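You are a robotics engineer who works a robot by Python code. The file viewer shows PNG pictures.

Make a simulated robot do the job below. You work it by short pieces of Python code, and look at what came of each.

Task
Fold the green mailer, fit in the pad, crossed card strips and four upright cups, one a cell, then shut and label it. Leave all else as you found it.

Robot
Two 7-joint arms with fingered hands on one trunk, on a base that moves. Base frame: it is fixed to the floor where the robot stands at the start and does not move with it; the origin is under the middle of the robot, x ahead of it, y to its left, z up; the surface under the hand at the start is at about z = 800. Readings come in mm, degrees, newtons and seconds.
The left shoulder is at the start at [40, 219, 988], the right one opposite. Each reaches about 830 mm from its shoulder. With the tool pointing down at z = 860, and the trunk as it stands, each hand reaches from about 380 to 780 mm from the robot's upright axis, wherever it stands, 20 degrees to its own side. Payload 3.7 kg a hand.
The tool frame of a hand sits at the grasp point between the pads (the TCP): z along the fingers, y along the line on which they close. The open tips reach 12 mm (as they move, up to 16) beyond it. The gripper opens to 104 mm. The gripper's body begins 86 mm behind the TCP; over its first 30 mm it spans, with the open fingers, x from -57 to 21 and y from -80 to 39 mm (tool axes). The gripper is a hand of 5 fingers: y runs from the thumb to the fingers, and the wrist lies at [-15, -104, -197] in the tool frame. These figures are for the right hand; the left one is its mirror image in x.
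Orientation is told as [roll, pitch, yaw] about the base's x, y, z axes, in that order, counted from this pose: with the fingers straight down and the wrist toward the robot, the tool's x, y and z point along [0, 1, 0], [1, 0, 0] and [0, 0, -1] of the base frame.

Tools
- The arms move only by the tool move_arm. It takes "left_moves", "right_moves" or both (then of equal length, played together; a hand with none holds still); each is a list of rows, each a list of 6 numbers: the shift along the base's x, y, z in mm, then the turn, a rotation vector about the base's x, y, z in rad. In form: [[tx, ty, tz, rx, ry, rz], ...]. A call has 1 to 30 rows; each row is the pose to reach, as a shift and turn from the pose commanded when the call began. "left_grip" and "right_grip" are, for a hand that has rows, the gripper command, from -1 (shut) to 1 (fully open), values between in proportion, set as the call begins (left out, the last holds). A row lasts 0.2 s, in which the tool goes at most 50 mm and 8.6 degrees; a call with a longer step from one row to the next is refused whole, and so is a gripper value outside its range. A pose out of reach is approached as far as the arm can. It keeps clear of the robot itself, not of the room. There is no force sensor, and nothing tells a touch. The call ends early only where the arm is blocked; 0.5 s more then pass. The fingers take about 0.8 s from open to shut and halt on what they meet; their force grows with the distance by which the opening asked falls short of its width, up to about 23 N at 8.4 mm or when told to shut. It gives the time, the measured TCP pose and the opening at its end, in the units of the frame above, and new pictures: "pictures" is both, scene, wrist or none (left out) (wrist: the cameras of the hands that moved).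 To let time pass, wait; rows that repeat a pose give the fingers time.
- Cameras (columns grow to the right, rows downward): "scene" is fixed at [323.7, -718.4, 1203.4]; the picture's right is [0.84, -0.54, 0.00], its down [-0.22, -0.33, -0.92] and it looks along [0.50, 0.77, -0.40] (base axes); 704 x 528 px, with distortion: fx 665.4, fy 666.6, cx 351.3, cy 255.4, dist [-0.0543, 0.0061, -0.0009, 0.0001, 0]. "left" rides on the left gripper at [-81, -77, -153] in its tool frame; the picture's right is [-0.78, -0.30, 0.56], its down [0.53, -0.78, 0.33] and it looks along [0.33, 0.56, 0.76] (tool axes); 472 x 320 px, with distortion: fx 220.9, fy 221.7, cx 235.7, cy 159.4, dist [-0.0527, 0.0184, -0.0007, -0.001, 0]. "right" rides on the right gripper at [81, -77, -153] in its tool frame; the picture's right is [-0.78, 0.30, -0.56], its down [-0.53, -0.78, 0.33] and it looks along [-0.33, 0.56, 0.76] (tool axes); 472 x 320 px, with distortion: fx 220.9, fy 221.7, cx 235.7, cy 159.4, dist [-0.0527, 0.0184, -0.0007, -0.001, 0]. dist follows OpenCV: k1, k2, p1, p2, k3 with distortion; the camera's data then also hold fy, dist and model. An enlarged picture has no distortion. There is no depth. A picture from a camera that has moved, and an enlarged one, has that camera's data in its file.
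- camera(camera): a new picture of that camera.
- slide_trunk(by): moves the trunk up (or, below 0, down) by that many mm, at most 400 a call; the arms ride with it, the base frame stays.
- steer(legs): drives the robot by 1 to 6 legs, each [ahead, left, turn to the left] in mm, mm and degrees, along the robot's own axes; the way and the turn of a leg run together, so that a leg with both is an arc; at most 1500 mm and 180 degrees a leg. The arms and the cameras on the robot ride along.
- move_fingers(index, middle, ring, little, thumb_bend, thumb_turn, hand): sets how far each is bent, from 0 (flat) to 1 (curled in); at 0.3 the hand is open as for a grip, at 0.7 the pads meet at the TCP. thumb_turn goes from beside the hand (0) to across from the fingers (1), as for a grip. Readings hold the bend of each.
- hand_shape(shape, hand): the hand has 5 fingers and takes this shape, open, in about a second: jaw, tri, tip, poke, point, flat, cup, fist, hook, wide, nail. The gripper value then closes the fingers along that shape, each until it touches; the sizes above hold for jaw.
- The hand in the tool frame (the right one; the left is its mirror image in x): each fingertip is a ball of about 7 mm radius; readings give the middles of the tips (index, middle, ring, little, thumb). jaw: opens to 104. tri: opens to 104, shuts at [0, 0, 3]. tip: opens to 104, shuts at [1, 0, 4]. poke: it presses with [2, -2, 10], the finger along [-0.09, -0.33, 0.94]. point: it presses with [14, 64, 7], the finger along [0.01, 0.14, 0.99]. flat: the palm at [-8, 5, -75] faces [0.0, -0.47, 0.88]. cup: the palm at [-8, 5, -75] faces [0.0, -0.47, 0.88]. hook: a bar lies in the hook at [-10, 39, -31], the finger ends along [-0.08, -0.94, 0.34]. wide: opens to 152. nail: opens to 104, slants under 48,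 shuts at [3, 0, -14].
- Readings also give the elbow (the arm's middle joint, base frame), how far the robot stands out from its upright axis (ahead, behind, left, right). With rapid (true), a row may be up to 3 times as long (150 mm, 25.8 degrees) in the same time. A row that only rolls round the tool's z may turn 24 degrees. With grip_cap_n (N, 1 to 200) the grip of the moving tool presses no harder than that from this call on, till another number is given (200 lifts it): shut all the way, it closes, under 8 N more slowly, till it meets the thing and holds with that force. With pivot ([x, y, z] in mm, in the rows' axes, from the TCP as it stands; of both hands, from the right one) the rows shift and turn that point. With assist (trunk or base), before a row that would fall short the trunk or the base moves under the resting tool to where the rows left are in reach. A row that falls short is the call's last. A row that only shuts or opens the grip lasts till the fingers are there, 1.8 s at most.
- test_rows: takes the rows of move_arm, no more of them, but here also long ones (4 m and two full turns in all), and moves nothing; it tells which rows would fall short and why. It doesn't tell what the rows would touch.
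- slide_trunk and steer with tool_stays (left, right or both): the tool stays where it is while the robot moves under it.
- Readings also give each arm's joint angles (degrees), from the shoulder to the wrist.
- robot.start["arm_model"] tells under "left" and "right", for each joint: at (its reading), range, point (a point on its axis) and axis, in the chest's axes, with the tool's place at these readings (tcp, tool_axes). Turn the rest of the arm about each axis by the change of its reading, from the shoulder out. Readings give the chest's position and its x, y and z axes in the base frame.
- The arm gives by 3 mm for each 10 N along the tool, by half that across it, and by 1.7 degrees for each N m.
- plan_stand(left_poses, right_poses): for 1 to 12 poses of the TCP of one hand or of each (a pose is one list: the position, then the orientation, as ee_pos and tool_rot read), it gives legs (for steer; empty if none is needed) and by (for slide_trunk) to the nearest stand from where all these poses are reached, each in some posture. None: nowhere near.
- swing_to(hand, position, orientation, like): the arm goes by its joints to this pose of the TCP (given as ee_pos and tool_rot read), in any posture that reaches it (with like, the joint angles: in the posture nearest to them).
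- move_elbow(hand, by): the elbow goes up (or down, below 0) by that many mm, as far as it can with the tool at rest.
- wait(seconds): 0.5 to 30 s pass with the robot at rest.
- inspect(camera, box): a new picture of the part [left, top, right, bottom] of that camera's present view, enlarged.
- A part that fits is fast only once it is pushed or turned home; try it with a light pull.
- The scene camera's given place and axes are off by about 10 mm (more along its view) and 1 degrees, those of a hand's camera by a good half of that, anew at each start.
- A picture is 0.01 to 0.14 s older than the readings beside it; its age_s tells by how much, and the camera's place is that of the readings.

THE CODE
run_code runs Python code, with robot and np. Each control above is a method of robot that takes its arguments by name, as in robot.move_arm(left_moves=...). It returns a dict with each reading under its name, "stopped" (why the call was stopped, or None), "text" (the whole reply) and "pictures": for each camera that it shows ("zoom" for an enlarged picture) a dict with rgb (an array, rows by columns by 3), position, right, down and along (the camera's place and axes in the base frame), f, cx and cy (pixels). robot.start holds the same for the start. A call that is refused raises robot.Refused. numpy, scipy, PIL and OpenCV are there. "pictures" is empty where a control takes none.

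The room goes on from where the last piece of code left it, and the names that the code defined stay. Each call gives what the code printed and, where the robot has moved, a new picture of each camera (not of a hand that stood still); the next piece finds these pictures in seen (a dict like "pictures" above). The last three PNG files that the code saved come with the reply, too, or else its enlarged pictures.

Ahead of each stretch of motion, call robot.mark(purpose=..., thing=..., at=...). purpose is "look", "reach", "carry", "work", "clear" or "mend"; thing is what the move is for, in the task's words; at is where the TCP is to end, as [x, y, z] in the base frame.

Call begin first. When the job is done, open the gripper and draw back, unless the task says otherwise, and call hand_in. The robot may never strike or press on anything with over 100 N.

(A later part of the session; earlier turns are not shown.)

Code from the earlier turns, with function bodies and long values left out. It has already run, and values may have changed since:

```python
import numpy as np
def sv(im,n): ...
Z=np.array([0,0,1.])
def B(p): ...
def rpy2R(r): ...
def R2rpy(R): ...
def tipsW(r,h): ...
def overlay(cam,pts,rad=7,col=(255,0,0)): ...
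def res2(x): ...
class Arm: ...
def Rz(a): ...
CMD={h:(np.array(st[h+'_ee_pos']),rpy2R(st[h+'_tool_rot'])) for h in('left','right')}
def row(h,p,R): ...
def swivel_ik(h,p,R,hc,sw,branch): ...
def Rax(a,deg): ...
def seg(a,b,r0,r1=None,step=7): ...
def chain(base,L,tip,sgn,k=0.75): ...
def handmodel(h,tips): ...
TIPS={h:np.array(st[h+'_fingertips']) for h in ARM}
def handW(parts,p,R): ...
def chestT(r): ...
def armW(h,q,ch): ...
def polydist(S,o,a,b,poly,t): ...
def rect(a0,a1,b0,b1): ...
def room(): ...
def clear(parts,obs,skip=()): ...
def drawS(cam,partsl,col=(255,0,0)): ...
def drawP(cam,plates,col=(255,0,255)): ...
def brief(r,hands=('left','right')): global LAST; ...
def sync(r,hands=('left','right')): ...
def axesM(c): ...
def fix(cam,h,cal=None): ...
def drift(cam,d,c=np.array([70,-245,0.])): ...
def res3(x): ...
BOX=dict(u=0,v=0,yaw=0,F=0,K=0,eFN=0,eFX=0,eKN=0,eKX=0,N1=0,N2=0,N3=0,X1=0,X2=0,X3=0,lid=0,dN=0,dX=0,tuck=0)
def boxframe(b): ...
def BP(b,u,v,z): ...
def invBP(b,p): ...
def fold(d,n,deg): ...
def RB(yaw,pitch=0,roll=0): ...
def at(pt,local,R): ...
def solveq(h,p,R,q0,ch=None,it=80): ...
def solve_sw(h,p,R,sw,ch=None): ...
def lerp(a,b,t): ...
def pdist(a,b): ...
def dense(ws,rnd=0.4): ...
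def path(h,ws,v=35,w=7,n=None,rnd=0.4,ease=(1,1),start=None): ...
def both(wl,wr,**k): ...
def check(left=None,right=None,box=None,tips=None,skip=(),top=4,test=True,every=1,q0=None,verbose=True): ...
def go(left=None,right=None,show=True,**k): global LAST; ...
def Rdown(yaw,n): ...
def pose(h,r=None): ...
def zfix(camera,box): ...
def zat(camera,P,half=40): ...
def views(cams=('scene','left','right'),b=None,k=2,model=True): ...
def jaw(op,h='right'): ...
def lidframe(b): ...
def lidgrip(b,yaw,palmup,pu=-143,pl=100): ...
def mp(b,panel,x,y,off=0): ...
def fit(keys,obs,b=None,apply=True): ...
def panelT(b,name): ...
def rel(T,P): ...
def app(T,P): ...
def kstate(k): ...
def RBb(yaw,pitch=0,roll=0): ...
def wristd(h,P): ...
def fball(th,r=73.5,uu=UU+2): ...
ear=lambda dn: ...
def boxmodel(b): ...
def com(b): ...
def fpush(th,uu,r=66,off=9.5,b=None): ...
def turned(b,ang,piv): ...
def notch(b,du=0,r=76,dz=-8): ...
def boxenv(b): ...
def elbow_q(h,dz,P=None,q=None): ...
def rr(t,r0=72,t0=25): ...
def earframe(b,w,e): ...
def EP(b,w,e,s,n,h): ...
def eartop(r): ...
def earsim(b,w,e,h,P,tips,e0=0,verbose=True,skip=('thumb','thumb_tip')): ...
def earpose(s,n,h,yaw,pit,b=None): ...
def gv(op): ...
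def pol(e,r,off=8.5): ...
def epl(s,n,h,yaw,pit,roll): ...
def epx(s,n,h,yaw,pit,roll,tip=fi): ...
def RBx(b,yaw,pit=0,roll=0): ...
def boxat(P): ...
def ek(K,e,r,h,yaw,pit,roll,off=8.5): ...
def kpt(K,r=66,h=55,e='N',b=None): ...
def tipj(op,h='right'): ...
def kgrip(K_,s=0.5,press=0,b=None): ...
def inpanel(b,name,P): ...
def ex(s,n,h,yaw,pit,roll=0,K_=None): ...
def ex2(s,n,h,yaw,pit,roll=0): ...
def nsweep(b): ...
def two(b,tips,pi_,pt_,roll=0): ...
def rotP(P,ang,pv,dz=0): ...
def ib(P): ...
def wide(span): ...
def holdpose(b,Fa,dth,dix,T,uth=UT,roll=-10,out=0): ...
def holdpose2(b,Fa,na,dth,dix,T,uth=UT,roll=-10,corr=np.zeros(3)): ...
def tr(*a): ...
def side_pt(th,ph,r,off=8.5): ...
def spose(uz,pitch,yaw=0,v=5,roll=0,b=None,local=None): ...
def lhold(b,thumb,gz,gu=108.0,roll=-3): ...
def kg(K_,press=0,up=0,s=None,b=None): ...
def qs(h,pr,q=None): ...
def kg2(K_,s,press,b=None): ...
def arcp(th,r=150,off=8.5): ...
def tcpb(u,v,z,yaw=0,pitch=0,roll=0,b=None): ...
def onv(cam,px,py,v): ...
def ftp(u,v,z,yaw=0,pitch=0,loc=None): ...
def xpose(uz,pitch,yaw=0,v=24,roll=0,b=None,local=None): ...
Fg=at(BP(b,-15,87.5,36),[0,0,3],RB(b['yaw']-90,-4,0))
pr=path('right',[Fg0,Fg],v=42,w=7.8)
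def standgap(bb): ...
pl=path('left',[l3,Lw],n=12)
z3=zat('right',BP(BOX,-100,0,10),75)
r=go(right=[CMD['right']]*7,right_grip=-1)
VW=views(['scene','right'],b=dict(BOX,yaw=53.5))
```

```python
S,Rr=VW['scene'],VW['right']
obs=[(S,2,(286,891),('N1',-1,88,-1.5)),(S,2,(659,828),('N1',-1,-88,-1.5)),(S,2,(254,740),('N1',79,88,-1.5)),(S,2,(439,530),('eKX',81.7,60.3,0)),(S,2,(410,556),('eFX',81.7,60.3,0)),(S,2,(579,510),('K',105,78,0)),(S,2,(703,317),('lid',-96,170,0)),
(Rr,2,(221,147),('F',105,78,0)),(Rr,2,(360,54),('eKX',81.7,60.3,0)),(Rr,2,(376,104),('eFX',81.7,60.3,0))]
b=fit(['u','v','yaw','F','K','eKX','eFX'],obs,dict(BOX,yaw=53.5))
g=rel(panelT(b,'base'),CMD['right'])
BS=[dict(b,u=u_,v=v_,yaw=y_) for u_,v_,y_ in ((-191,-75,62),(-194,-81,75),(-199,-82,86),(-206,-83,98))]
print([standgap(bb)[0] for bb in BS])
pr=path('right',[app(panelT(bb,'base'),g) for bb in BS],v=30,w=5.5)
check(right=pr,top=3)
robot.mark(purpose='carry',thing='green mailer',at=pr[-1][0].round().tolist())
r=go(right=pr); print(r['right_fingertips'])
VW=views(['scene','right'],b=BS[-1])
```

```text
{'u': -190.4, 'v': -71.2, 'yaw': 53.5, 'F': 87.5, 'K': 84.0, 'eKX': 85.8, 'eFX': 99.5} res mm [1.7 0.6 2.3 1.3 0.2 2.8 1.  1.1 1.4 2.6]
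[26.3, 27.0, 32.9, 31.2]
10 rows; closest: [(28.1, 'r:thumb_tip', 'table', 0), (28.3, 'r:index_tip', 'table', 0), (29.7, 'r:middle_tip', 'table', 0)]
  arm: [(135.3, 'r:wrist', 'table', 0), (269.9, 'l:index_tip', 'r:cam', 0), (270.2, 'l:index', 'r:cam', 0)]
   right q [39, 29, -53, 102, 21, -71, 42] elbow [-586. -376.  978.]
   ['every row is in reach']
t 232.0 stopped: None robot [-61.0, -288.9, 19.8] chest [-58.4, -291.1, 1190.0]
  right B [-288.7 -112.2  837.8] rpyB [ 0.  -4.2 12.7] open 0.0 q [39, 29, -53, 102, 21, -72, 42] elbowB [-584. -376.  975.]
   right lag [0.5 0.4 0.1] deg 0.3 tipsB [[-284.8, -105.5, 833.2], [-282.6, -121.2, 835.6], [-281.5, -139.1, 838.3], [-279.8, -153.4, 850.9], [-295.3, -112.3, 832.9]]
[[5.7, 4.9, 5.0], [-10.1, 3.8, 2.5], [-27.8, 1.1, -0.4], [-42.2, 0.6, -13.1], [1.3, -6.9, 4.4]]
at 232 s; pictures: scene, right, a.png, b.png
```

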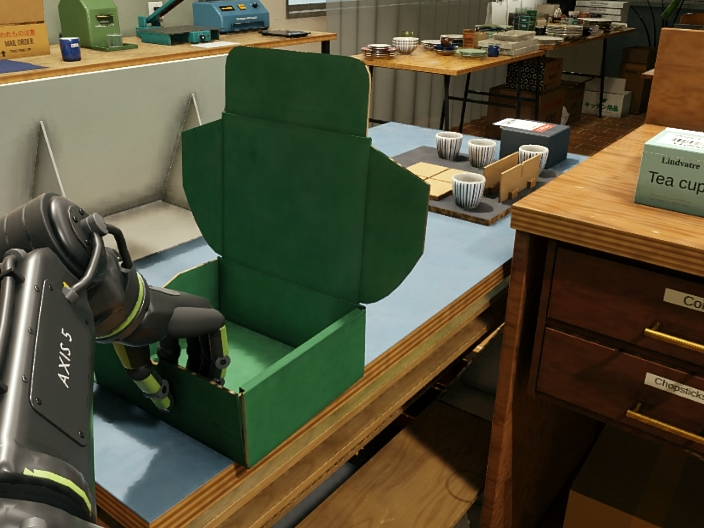

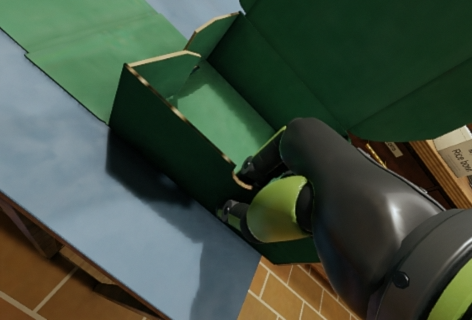

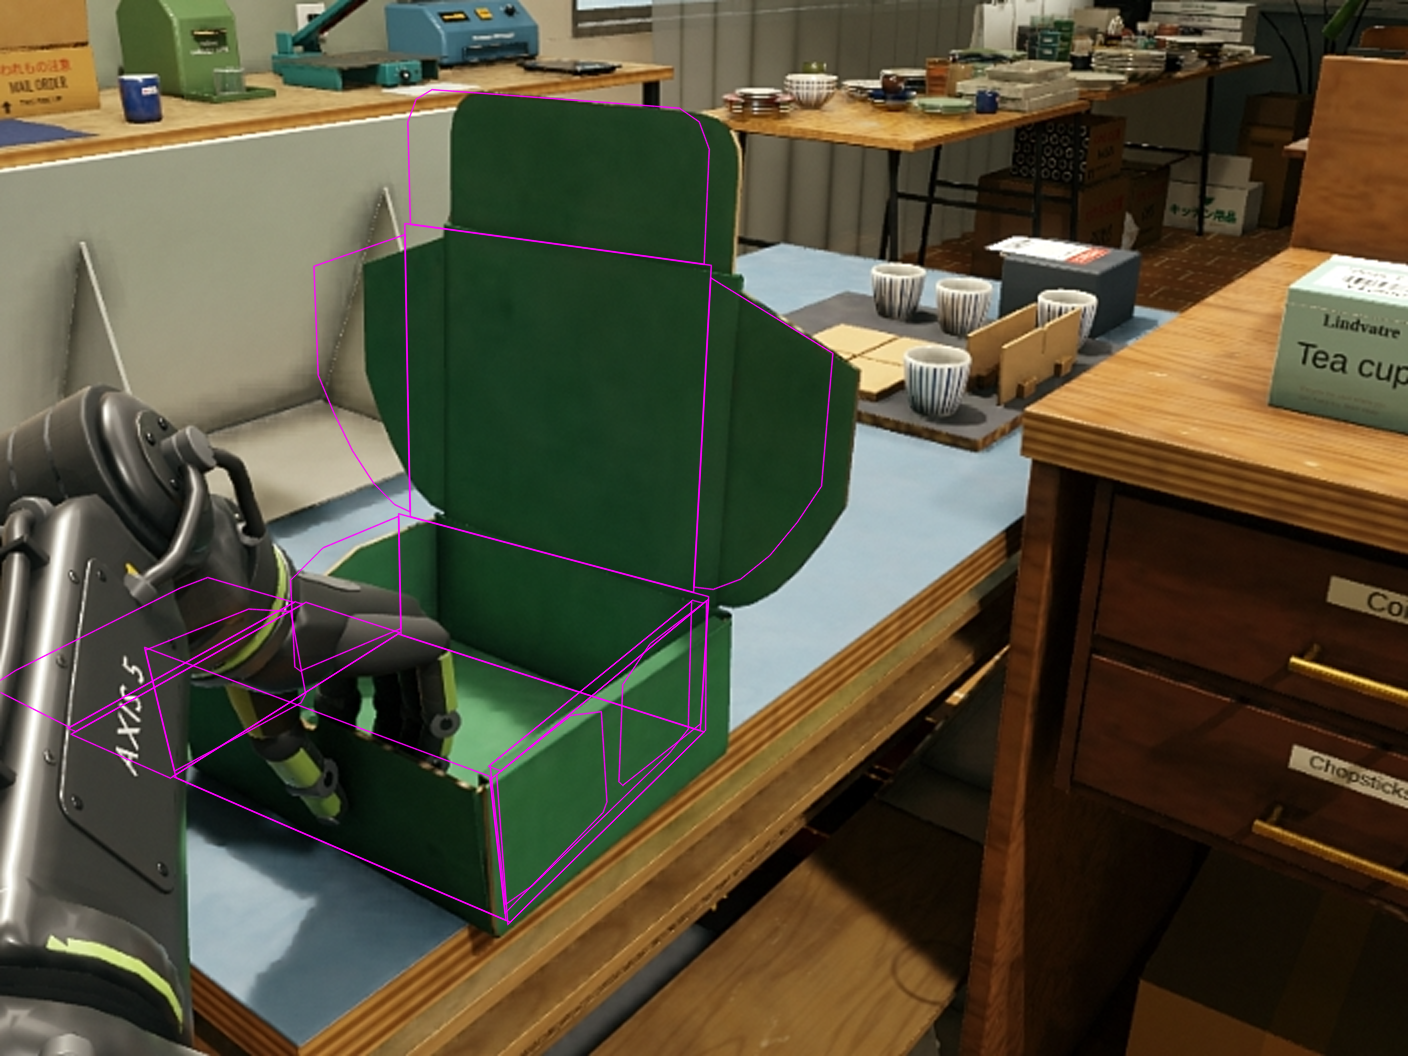

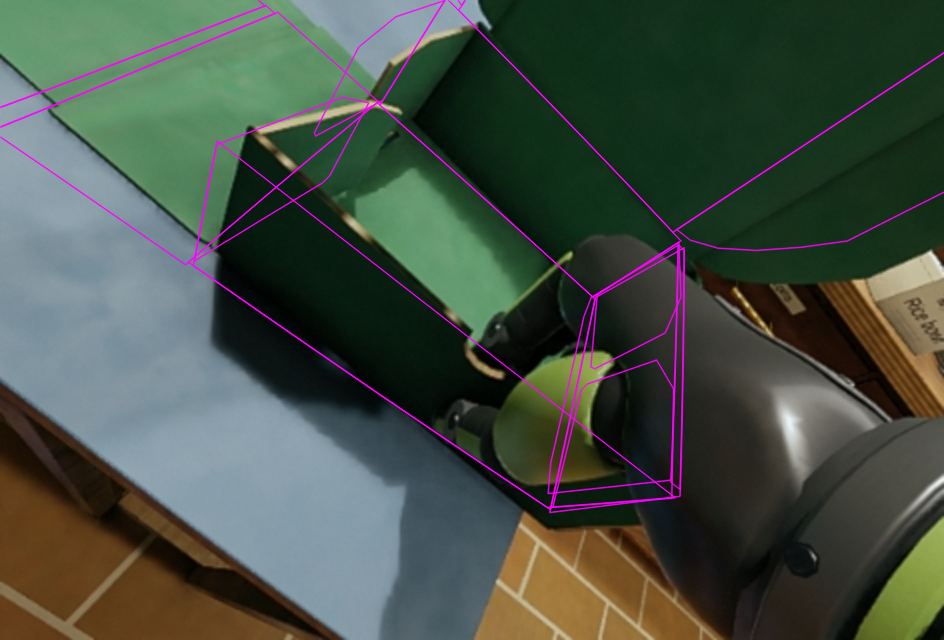

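```python
S,Rr=VW['scene'],VW['right']
obs=[(S,2,(497,936),('N1',-1,88,-1.5)),(S,2,(728,752),('N1',-1,-88,-1.5)),(S,2,(438,518),('K',105,78,0)),(S,2,(743,276),('lid',-96,170,0)),(S,2,(445,225),('lid',96,170,0)),
(Rr,2,(250,129),('F',105,78,0)),(Rr,2,(391,61),('eKX',81.7,60.3,0)),(Rr,2,(399,111),('eFX',81.7,60.3,0)),(Rr,2,(49,110),('X1',78.7,88,0))]
b=fit(['u','v','yaw','F','K','eKX','eFX'],obs,dict(BS[-1],yaw=91))
g=rel(panelT(b,'base'),CMD['right'])
BS=[dict(b,u=u_,v=v_,yaw=y_) for u_,v_,y_ in ((-212,-90,102),(-218,-85,113),(-222,-66,123),(-224,-32,132),(-224,3,137),(-223,25,138))]
print([standgap(bb)[0] for bb in BS])
def lagged(bb,d):
    P=BP(bb,-12,87,0); b2=dict(bb,yaw=bb['yaw']-d); Q=BP(b2,-12,87,0); dd=B(P)-B(Q); b2['u']+=dd[0]; b2['v']+=dd[1]; return b2
print([standgap(lagged(bb,8))[0] for bb in BS])
pr=path('right',[app(panelT(bb,'base'),g) for bb in BS],v=26,w=5.5)
check(right=pr,top=3)
print(clear(handW(handmodel('left',TIPS['left']),*CMD['left']),boxmodel(BS[-1]))[:2],clear(handW(handmodel('left',TIPS['left']),*CMD['left']),boxmodel(lagged(BS[-1],8)))[:2])
```

```text
{'u': -203.5, 'v': -93.1, 'yaw': 92.1, 'F': 87.2, 'K': 84.4, 'eKX': 86.2, 'eFX': 100.4} res mm [2.1 0.5 2.4 1.9 0.9 0.7 0.8 0.1 1.1]
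[36.8, 35.3, 66.7, 77.6, 67.6, 53.3]
[52.2, 41.9, 31.7, 50.4, 41.7, 29.6]
11 rows; closest: [(26.6, 'r:thumb_tip', 'table', 0), (27.3, 'r:index_tip', 'table', 0), (29.8, 'r:middle_tip', 'table', 0)]
  arm: [(135.3, 'r:wrist', 'table', 0), (318.3, 'l:upper', 'r:upper', 0), (330.8, 'l:index_tip', 'r:index', 10)]
   right q [52, 25, -60, 80, 66, -54, -17] elbow [-535. -355. 1018.]
   ['every row is in reach']
[(47.6, 'index_tip', 'X3'), (49.4, 'middle_tip', 'X3')] [(55.6, 'index_tip', 'X3'), (59.0, 'index', 'X3')]
at 232 s; pictures: scene
```

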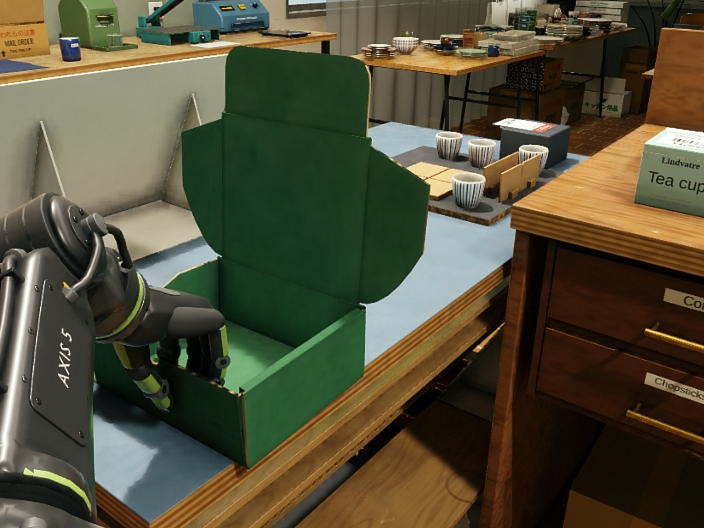

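```python
robot.mark(purpose='carry',thing='green mailer',at=pr[-1][0].round().tolist())
r=go(right=pr); print(r['right_fingertips'])
VW=views(b=BS[-1])
```

```text
t 234.6 stopped: None robot [-61.0, -288.9, 19.8] chest [-58.0, -290.7, 1190.0]
  right B [-268.7  -48.6  838.1] rpyB [-0.2 -3.8 58.7] open 0.0 q [52, 25, -59, 81, 64, -56, -16] elbowB [-534. -355. 1016.]
   right lag [-0.   1.5  0.4] deg 0.3 tipsB [[-270.8, -41.2, 833.4], [-257.3, -50.9, 835.2], [-244.5, -62.2, 838.3], [-232.8, -70.8, 851.4], [-273.2, -53.6, 833.2]]
[[5.7, 4.9, 5.0], [-10.9, 3.8, 3.2], [-27.7, 1.0, 0.0], [-42.2, 0.6, -13.1], [1.3, -6.9, 4.4]]
at 235 s; pictures: scene, right, a.png, b.png, c.png
```

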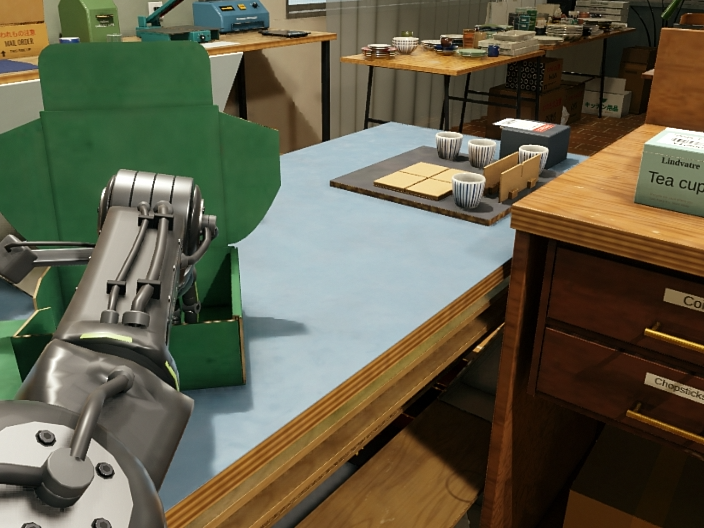

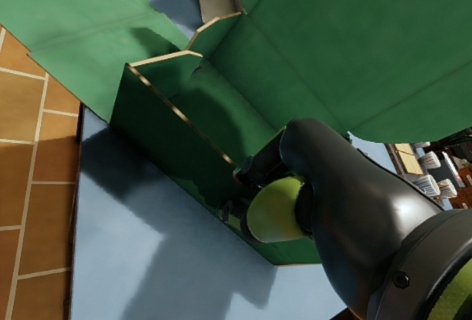

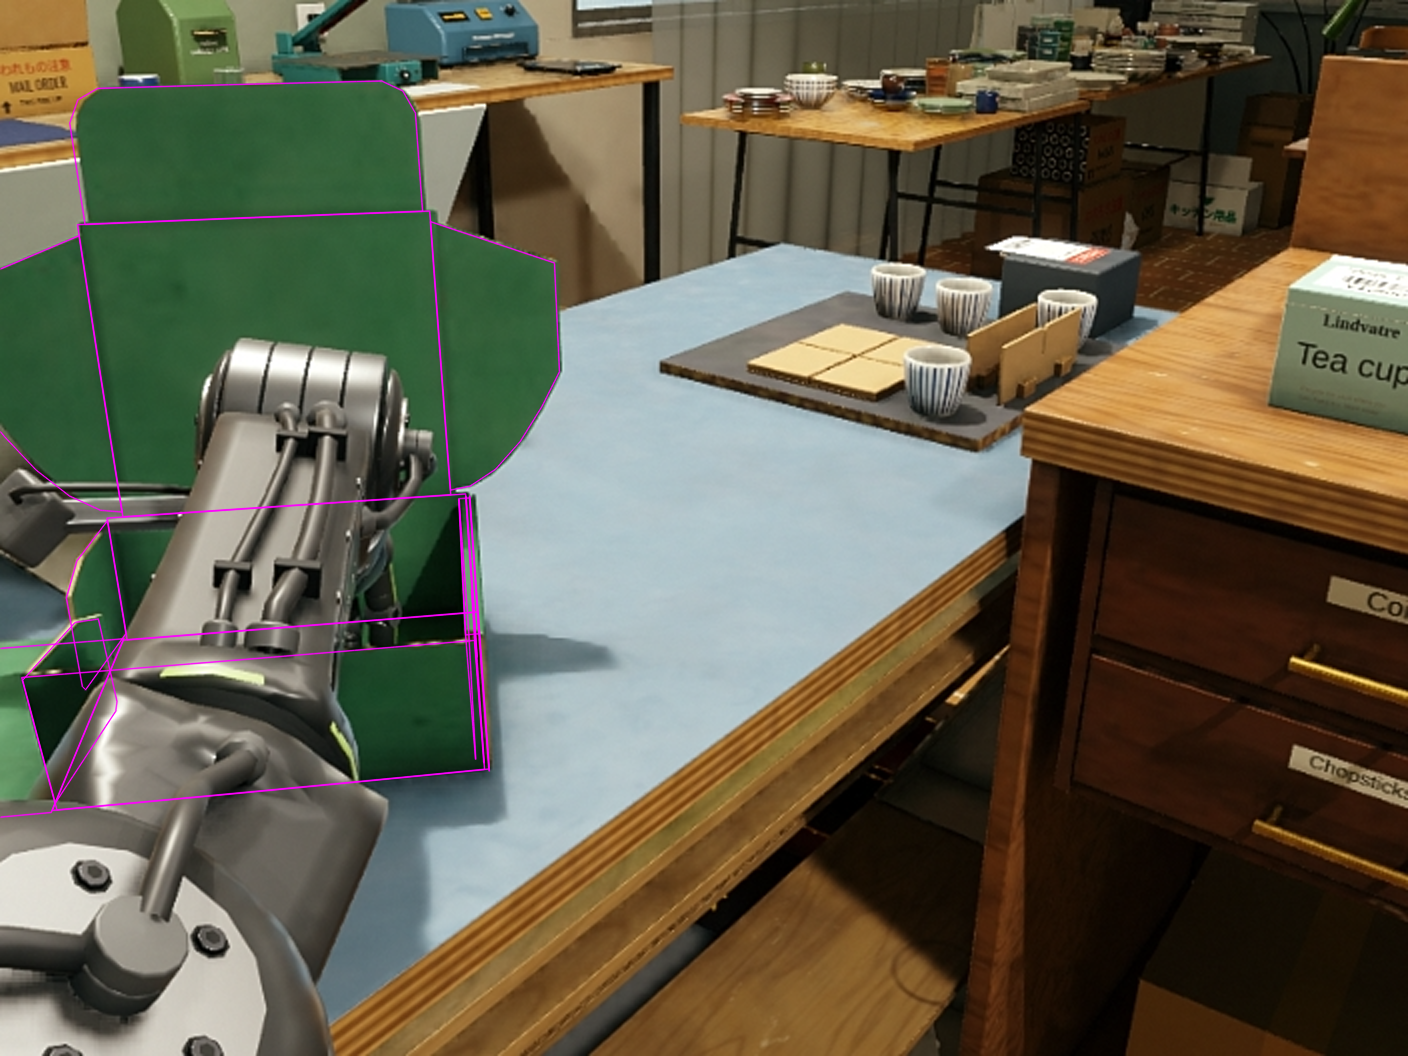

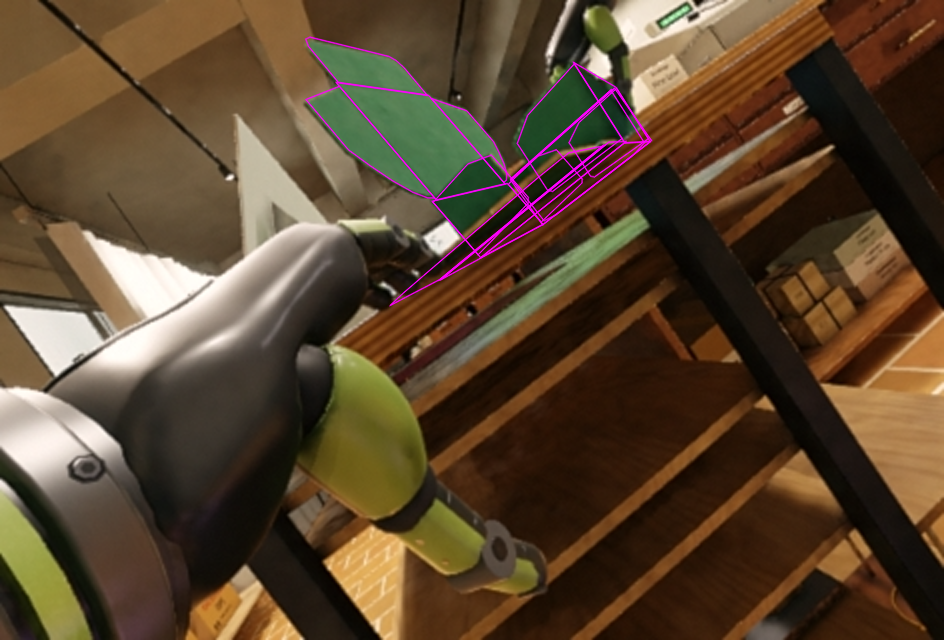

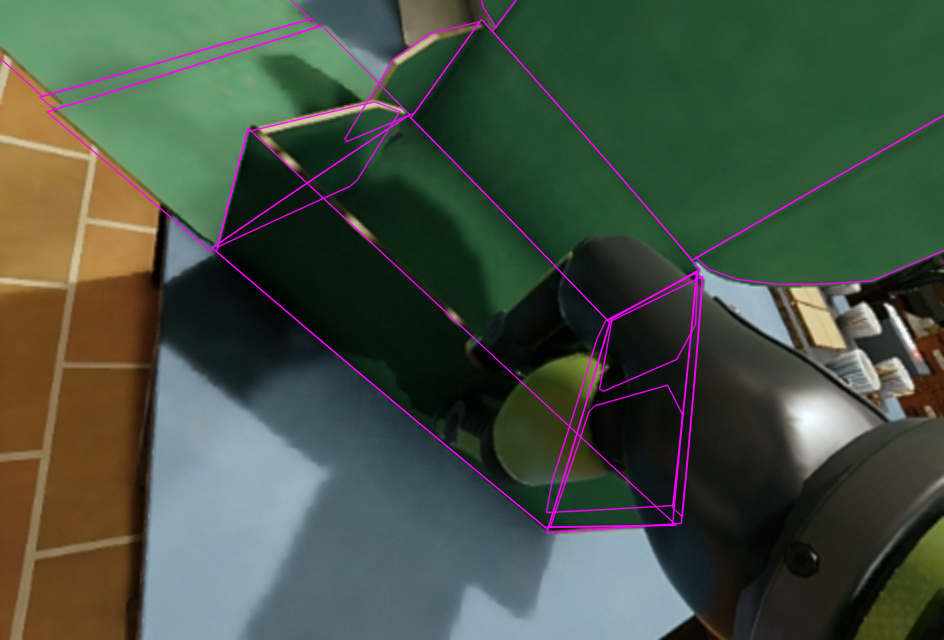

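```python
S,L,Rr=VW['scene'],VW['left'],VW['right']
obs=[(S,2,(488,770),('N1',-1,88,-1.5)),(S,2,(25,677),('F',105,78,0)),(S,2,(435,212),('lid',-96,170,0)),(S,2,(82,224),('lid',96,170,0)),(S,2,(102,616),('eFX',81.7,60.3,0)),
(Rr,2,(253,128),('F',105,78,0)),(Rr,2,(392,62),('eKX',81.7,60.3,0)),(Rr,2,(403,111),('eFX',81.7,60.3,0)),(Rr,2,(50,109),('X1',78.7,88,0)),(Rr,2,(482,23),('K',105,78,0)),(L,2,(576,64),('F',105,78,0)),(L,2,(436,199),('K',105,78,0)),(L,2,(308,102),('dX',69.5,138.5,0))]
b=fit(['u','v','yaw','F','K','eKX','eFX'],obs,BS[-1])
TOl=jaw(104,'left'); TJl=jaw(52,'left'); FTl=(TJl[0]+TJl[1])/2
A1=[xpose((-298,-20),-52,-18,local=TOl[0]),xpose((-272,-21),-52,-18,local=TOl[0]),xpose((-257,-16),-52,-18,local=TOl[0])]+[xpose(arcp(t,r_),-52+t*0.08,-18+t*0.08,local=TOl[0]) for t,r_ in ((3,148),(11,147),(20,146),(30,145),(40,145),(50,145),(59,145))]
spec=((68,10,61,-45.5,-11.5),(76,11,62,-44,-10.5),(83,12,62,-43,-9.5),(88,15,62,-42,-8.5),(89.5,24,62,-40,-7.5),(89.5,35,62,-38,-7),(89.5,44,62,-36,-6.3),(89.5,48,62,-35,-6))
A2=[xpose(side_pt(th,ph,r_),pi_,ya,local=TOl[0]) for th,ph,r_,pi_,ya in spec]
spec=((55,39,-33,-5.5),(72,42,-29,-4.5),(85,42,-26,-4),(100,43,-22,-3),(114,45.5,-17,-2),(126,50,-12.5,-1),(136,56,-8,0),(141,59,-6,0))
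A3=[xpose(side_pt(89.5,ph,r_),pi_,ya,v=15,local=FTl) for ph,r_,pi_,ya in spec]
A4=[tcpb(101,17.5,30,180,0),tcpb(101,17.5,24,180,8)]
AL=A1+A2+A3+A4
qs('left',AL)
check(left=AL,top=4,tips=dict(left=TOl))
```

```text
{'u': -222.3, 'v': 23.2, 'yaw': 137.3, 'F': 86.9, 'K': 84.7, 'eKX': 85.4, 'eFX': 100.4} res mm [3.4 1.1 0.4 0.2 1.  1.2 1.2 0.9 1.2 1.5 2.9 3.4 2.5]
[-33, 9, 16, 93, -47, 47, 55] [336.6  30.2 -64.6] 448.0 0
[-30, 8, 13, 93, -49, 44, 55] [310.6  30.2 -65.6] 448.0 0
[-29, 8, 12, 95, -50, 42, 56] [295.6  30.2 -60.6] 444.0 0
[-31, 9, 11, 99, -51, 39, 59] [294.4  30.1 -43.7] 427.0 0
[-32, 12, 10, 104, -53, 35, 64] [292.6  29.9 -22.8] 407.0 0
[-33, 16, 8, 109, -55, 30, 69] [ 2.874e+02  2.950e+01 -1.000e-01] 386.0 0
[-34, 21, 5, 115, -57, 23, 76] [277.8  29.1  23.7] 364.0 0
[-32, 28, 1, 119, -60, 16, 83] [265.1  28.7  45.8] 346.0 0
[-29, 38, -5, 122, -63, 6, 91] [248.9  28.3  65.3] 331.0 0
[-22, 48, -15, 124, -62, -5, 97] [231.7  27.9  80.1] 323.0 0
[-4, 60, -34, 125, -50, -16, 96] [203.5  26.8  98.6] 317.0 0
[8, 62, -45, 125, -40, -20, 90] [183.9  26.2 106.9] 318.0 0
[17, 61, -51, 124, -32, -21, 85] [165.6  25.5 110.6] 324.0 0
[24, 60, -57, 122, -26, -21, 81] [150.   24.8 111.7] 332.0 0
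[31, 59, -62, 120, -19, -22, 77] [137.3  24.2 111.2] 338.0 0
[37, 58, -67, 119, -14, -23, 74] [126.7  23.9 108.4] 345.0 0
[42, 57, -71, 118, -9, -23, 71] [118.9  23.5 104.8] 351.0 0
[44, 57, -73, 117, -6, -24, 70] [115.8  23.3 102.9] 354.0 0
[49, 55, -77, 115, -1, -24, 67] [107.6  20.3 100.7] 362.0 0
[57, 53, -84, 113, 8, -25, 63] [97.5 19.9 94.2] 373.0 0
[61, 52, -88, 111, 13, -26, 60] [93.7 19.7 86.4] 380.0 0
[67, 50, -93, 108, 21, -26, 57] [91.1 19.2 76.8] 389.0 0
[73, 48, -100, 106, 30, -26, 52] [90.  18.6 67.4] 400.0 0
[78, 45, -106, 103, 38, -26, 48] [89.6 18.1 57.6] 410.0 0
[82, 42, -111, 100, 47, -26, 44] [89.9 17.5 47.8] 421.0 0
[84, 40, -113, 99, 50, -27, 42] [91.  17.5 42.6] 425.0 0
[87, 38, -117, 97, 58, -29, 38] [101.   17.5  30. ] 433.0 0
[91, 31, -122, 92, 73, -32, 30] [101.   17.5  24. ] 452.0 0
28 rows; closest: [(4.8, 'l:middle_tip', 'table', 27), (5.8, 'l:index_tip', 'table', 27), (8.6, 'l:ring_tip', 'table', 27), (10.2, 'l:middle', 'table', 27)]
  arm: [(36.2, 'l:index', 'r:palm', 21), (36.8, 'l:index_tip', 'r:palm', 20), (37.3, 'l:index', 'r:index', 22)]
   left q [91, 31, -122, 92, 73, -32, 30] elbow [-494.  350. 1184.]
   ['every row is in reach']
at 235 s; pictures: scene
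```

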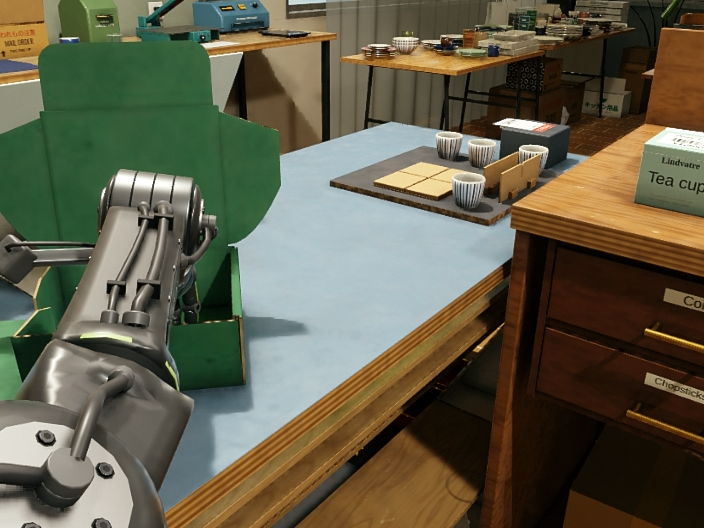

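```python
p,R=CMD['right']
pr=[(p-3*Z,R),(p-6.5*Z,R)]
pl=[lerp(CMD['left'],A1[0],0.5)]+A1
robot.mark(purpose='work',thing='green mailer, far side wall',at=pl[-1][0].round().tolist())
r=go(left=pl,right=pr,left_grip=2*104/152-1)
print([ib(t).tolist() for t in tipsW(r,'left')],r['left_fingertips']); print([ib(t).tolist() for t in tipsW(r,'right')])
VW=views(b=dict(BOX,X1=54,X2=5,X3=5))
```

```text
t 237.3 stopped: None robot [-61.0, -288.9, 19.8] chest [-59.0, -288.9, 1190.0]
  left B [-412.1  160.7  879.5] rpyB [ -0.5 -47.5 -28.9] open 102.8 q [-24, 46, -13, 124, -37, -3, 71] elbowB [-845.  425.  978.]
  right B [-267.9  -48.6  838.3] rpyB [-0.4 -4.2 58.5] open 0.0 q [51, 24, -59, 81, 64, -55, -16] elbowB [-537. -355. 1013.]
   left lag [-0.6  0.7  0.7] deg 0.4 tipsB [[-380.1, 135.9, 920.2], [-368.3, 149.2, 920.4], [-363.6, 164.5, 922.7], [-369.8, 186.1, 932.1], [-447.0, 179.4, 834.2]]
   right lag [0.8 1.6 7.1] deg 0.6 tipsB [[-270.0, -41.1, 833.6], [-257.5, -51.6, 835.5], [-243.8, -62.2, 838.6], [-232.2, -70.9, 851.7], [-271.5, -55.8, 834.6]]
[[192.4, 24.3, 121.5], [192.7, 6.5, 121.7], [199.7, -7.9, 124.0], [218.8, -19.6, 133.4], [271.0, 37.7, 35.5]] [[-6.2, 57.0, 2.0], [11.2, 59.8, 4.6], [26.8, 59.2, 0.5], [42.6, 55.5, -17.7], [-0.5, -60.1, 1.4]]
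[[-8.6, 79.6, 34.9], [-24.9, 78.9, 36.8], [-42.2, 77.3, 39.9], [-56.6, 75.9, 53.0], [-17.5, 91.4, 35.9]]
at 237 s; pictures: scene, left, a.png, b.png, c.png
```

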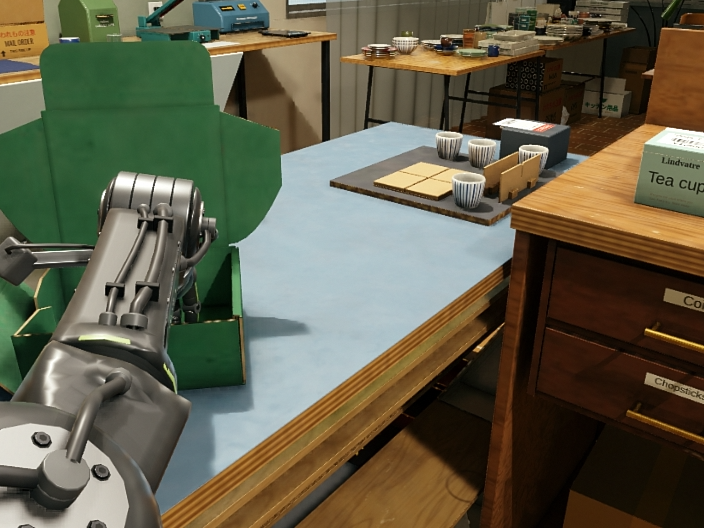

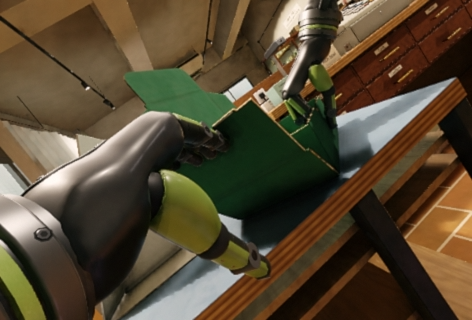

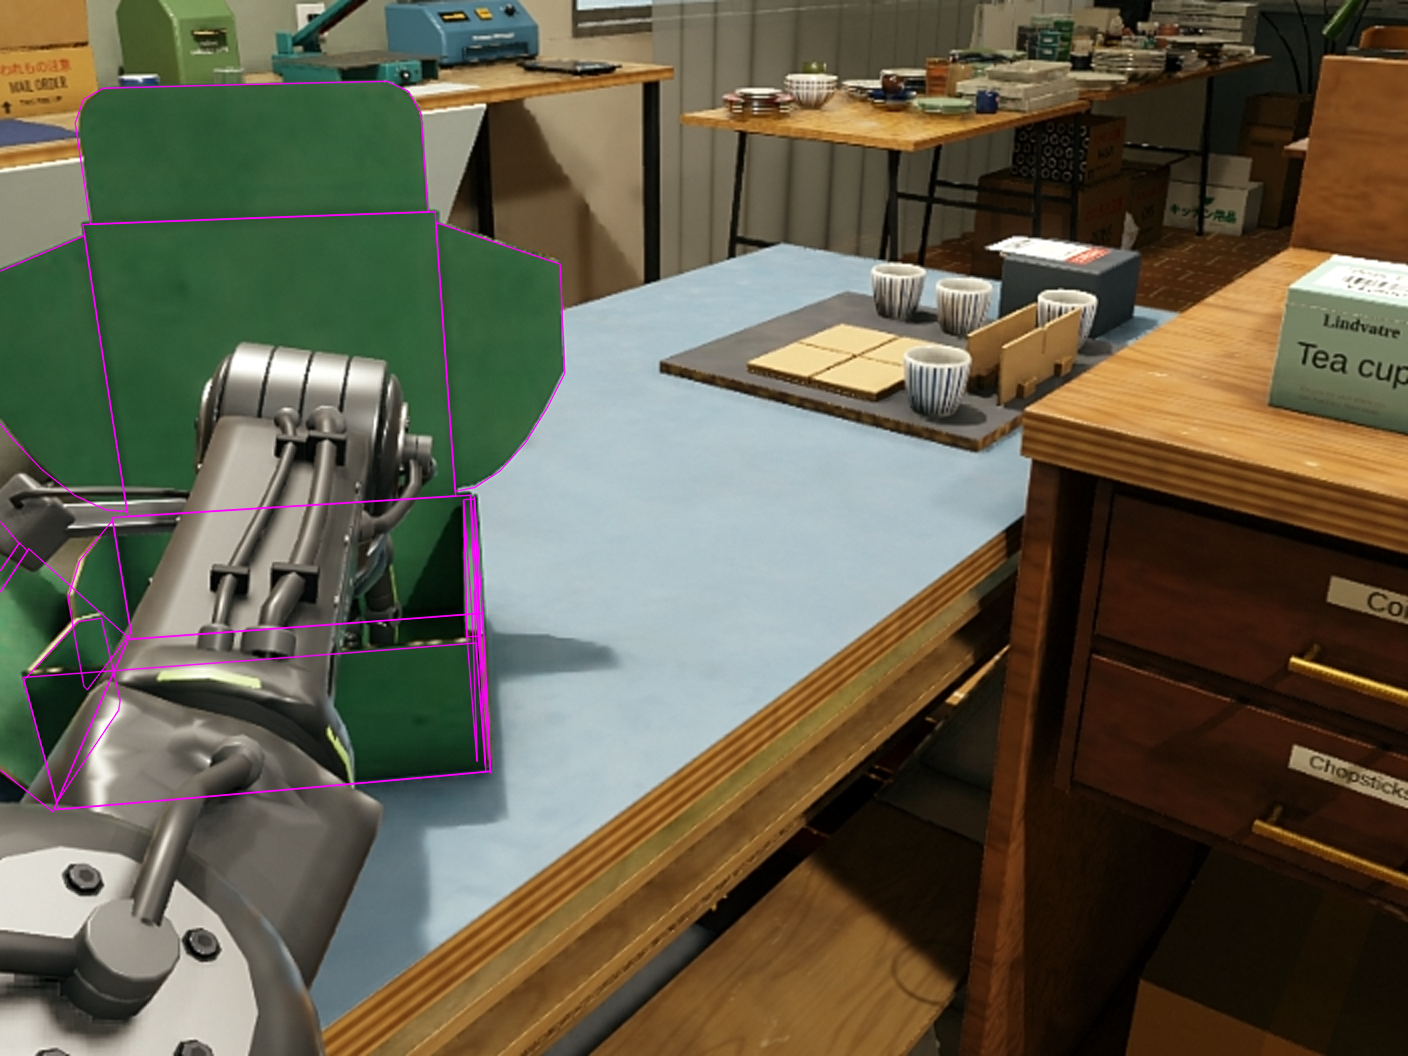

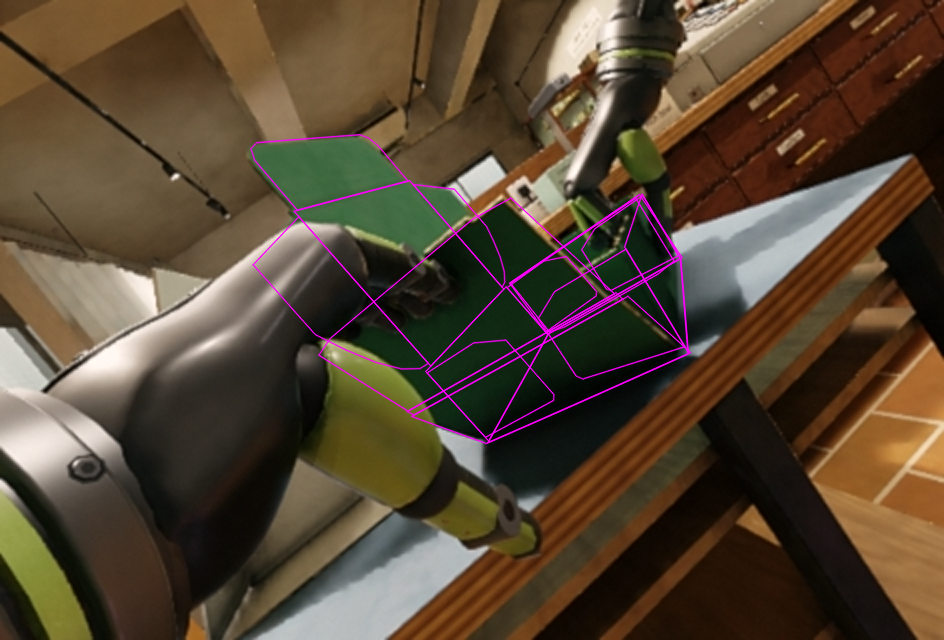

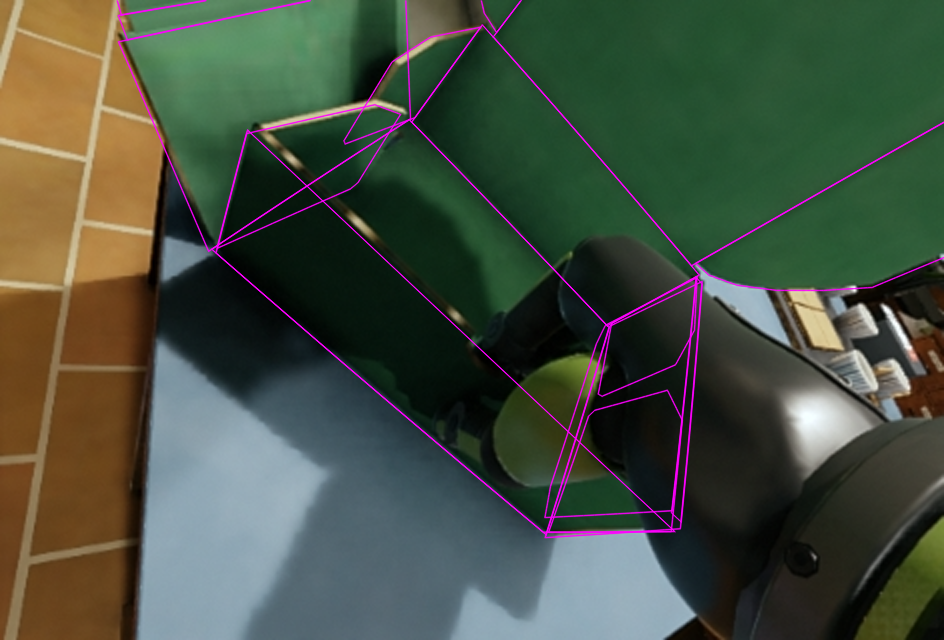

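```python
BOX['F']=88.3
hr=handW(handmodel('right',TIPS['right']),np.array(LAST['right_ee_pos']),rpy2R(LAST['right_tool_rot']))
for ph in (30,50,60,70,80,90,105,120):
    M_=boxmodel(dict(BOX,X1=90,X2=ph/2,X3=ph/2)); print(ph,clear(hr,{'X3':M_['X3']})[:2])
```

```text
30 [(61.6, 'palm', 'X3'), (63.8, 'index', 'X3')]
50 [(33.5, 'palm', 'X3'), (35.6, 'index', 'X3')]
60 [(21.6, 'palm', 'X3'), (23.7, 'index', 'X3')]
70 [(14.7, 'palm', 'X3'), (16.8, 'index', 'X3')]
80 [(15.2, 'index', 'X3'), (15.6, 'palm', 'X3')]
90 [(15.9, 'index', 'X3'), (24.1, 'palm', 'X3')]
105 [(21.7, 'index', 'X3'), (38.6, 'middle', 'X3')]
120 [(32.6, 'index', 'X3'), (37.6, 'index_tip', 'X3')]
at 237 s; pictures: none, as the robot has not moved
```

```python
pl=[xpose(side_pt(60,10,61),-46.5,-12.5,local=TOl[0])]+A2
robot.mark(purpose='work',thing='green mailer, far side wall',at=pl[-1][0].round().tolist())
r=go(left=pl)
print([ib(t).tolist() for t in tipsW(r,'left')],r['left_fingertips']); print([ib(t).tolist() for t in tipsW(r,'right')])
VW=views(b=dict(BOX,X1=89.5,X2=24,X3=24,eKX=90))
```

```text
t 239.6 stopped: None robot [-61.0, -288.9, 19.8] chest [-58.5, -288.5, 1190.1]
  left B [-323.2   85.2  902.6] rpyB [  0.1 -35.4 -36.6] open 105.5 q [37, 55, -64, 117, 1, -24, 59] elbowB [-647.  452. 1035.]
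   left lag [-0.   0.5  1. ] deg 0.4 tipsB [[-287.0, 51.8, 933.6], [-275.6, 64.8, 933.0], [-268.3, 77.7, 936.5], [-270.0, 99.2, 950.6], [-362.2, 113.5, 866.6]]
[[66.9, 22.9, 134.9], [67.4, 5.6, 134.3], [70.8, -8.8, 137.8], [86.6, -23.5, 151.9], [164.0, 28.5, 67.9]] [[-5.2, 57.9, 3.1], [12.1, 58.7, 4.4], [26.8, 59.2, 0.5], [43.1, 55.8, -19.1], [-0.5, -60.1, 1.4]]
[[-8.6, 79.1, 34.8], [-25.0, 77.1, 36.2], [-41.8, 78.6, 39.8], [-56.6, 75.3, 52.9], [-17.5, 90.9, 35.8]]
at 240 s; pictures: scene, left, a.png, b.png, c.png
```

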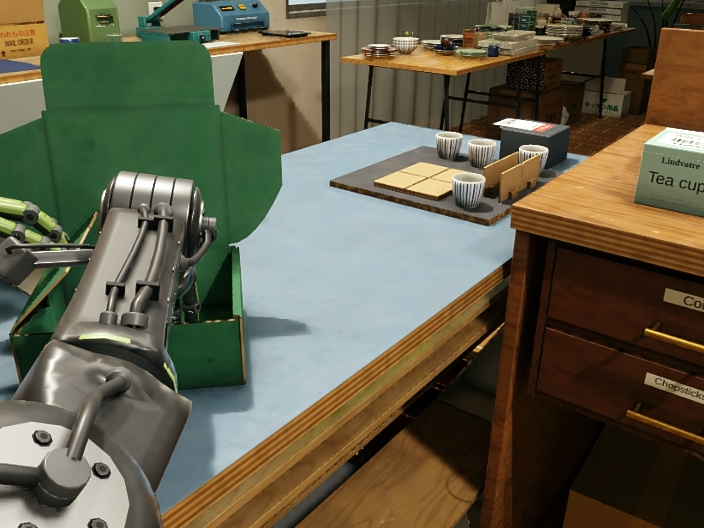

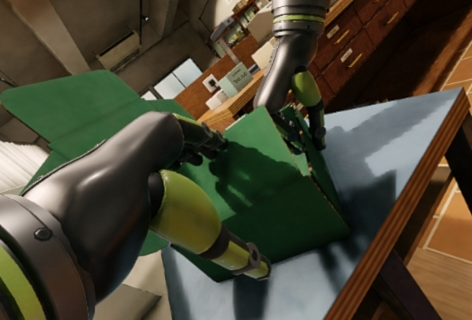

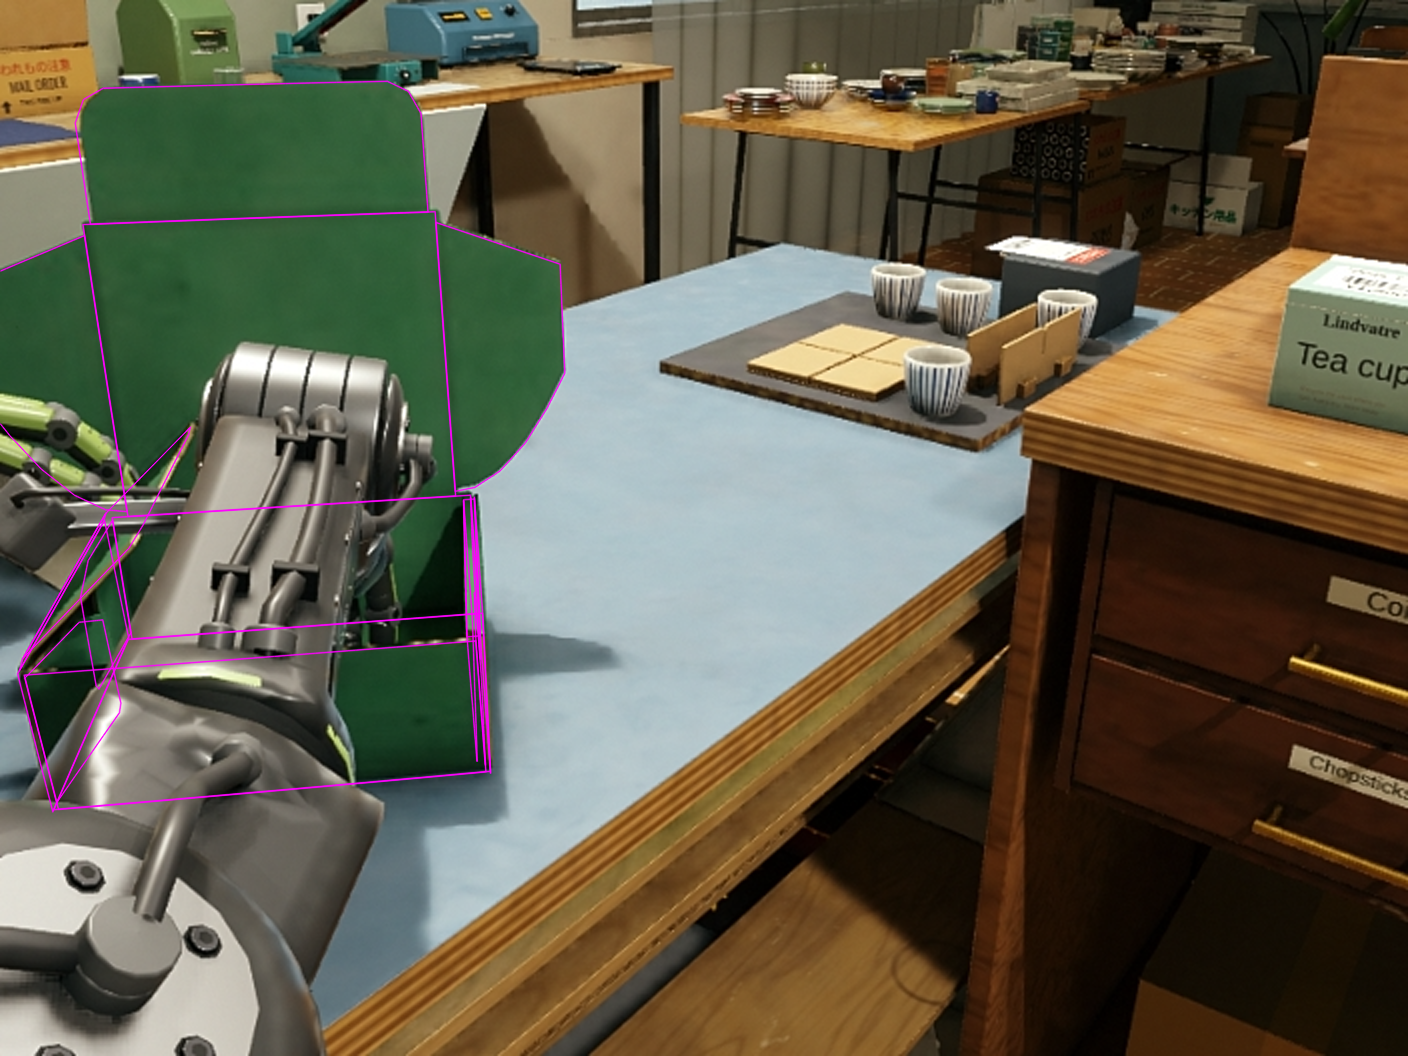

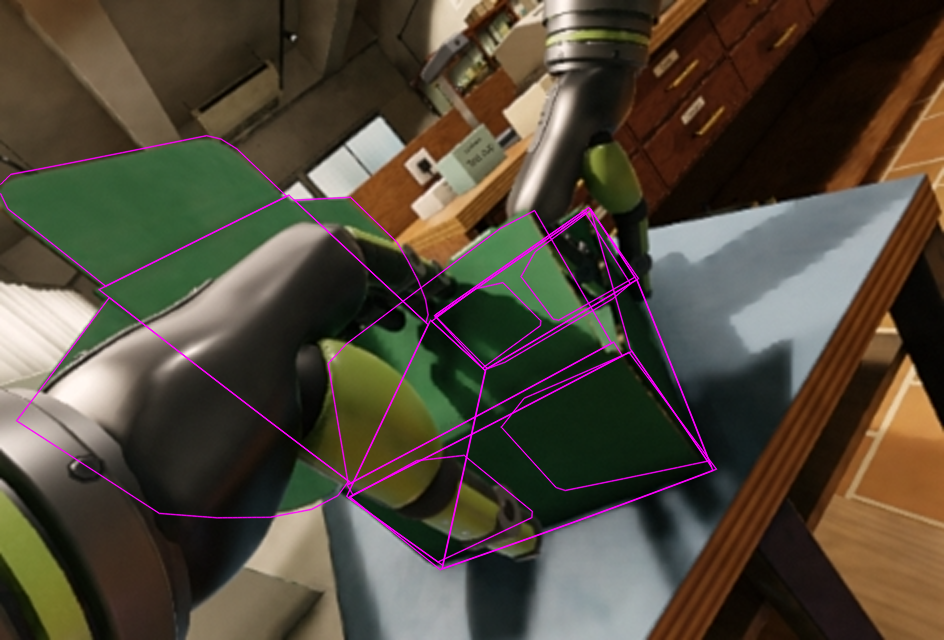

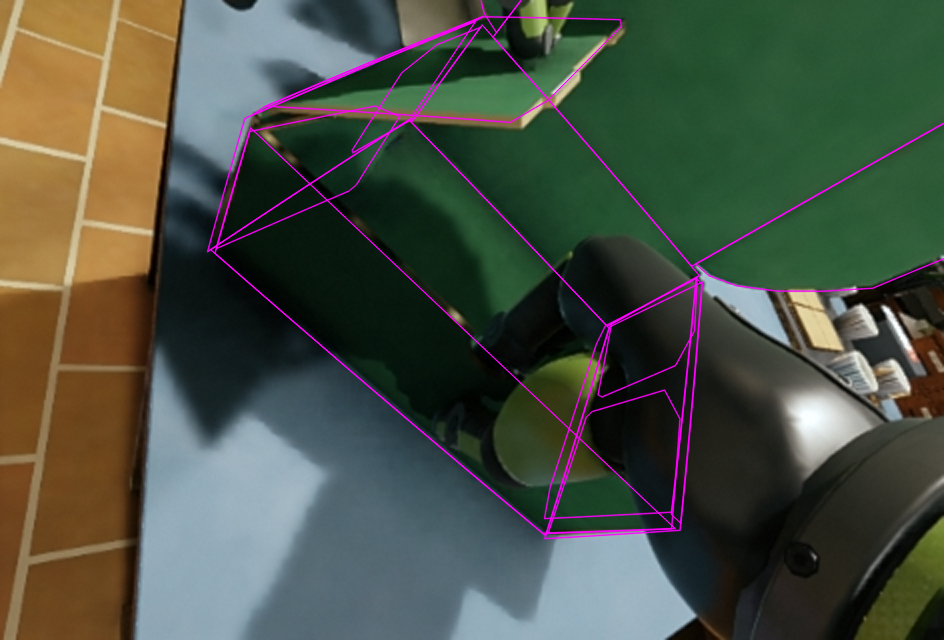

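```python
BOX.update(X1=89.5,X2=24,X3=24,eKX=90)
spec=((50,37,-34.5,-6),(54,39,-33,-5.5),(61,41,-31,-5),(72,42,-29,-4.5),(85,42,-26,-4),(100,43,-22,-3),(114,45.5,-17,-2),(126,50,-12.5,-1),(136,56,-8,0),(141,59,-6,0))
pl=[xpose(side_pt(89.5,ph,r_),pi_,ya,v=15,local=FTl) for ph,r_,pi_,ya in spec]
check(left=pl,tips=dict(left=TJl),top=4)
robot.mark(purpose='work',thing='green mailer, far inner wall',at=pl[-1][0].round().tolist())
r=go(left=pl,left_grip=2*52/152-1)
print([ib(t).tolist() for t in tipsW(r,'left')],r['left_fingertips']); print([ib(t).tolist() for t in tipsW(r,'right')])
VW=views(b=dict(BOX,X2=69,X3=69,eFX=94))
```

```text
10 rows; closest: [(29.0, 'l:thumb_tip', 'table', 9), (33.1, 'l:thumb', 'table', 9), (35.1, 'l:middle_tip', 'table', 9), (35.5, 'l:index_tip', 'table', 9)]
  arm: [(41.8, 'l:index', 'r:palm', 7), (42.9, 'l:index', 'r:index', 7), (57.1, 'l:index_tip', 'r:palm', 3)]
   left q [73, 42, -98, 99, 52, -34, 32] elbow [-536.  401. 1116.]
   ['every row is in reach']
t 242.1 stopped: None robot [-61.0, -288.9, 19.8] chest [-58.2, -289.5, 1191.1]
  left B [-302.9   71.6  842.7] rpyB [  0.3  -6.4 -42.4] open 52.7 q [72, 43, -97, 101, 50, -35, 33] elbowB [-536.  401. 1115.]
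   left lag [-1.8 -0.5  1.4] deg 0.6 tipsB [[-282.2, 44.6, 842.4], [-270.2, 57.9, 842.9], [-259.5, 68.5, 847.0], [-249.7, 80.0, 858.5], [-327.2, 94.8, 835.2]]
[[58.5, 24.9, 43.7], [58.7, 7.0, 44.2], [58.0, -8.0, 48.3], [58.6, -23.1, 59.8], [125.6, 18.6, 36.5]] [[-6.0, 33.3, 4.0], [11.9, 33.2, 3.6], [26.9, 34.4, -0.3], [42.1, 35.2, -11.7], [0.6, -34.2, 3.7]]
[[-9.1, 77.4, 34.0], [-25.5, 75.4, 35.4], [-42.3, 76.8, 39.0], [-57.0, 73.5, 52.1], [-17.9, 89.2, 35.0]]
at 242 s; pictures: scene, left, a.png, b.png, c.png
```

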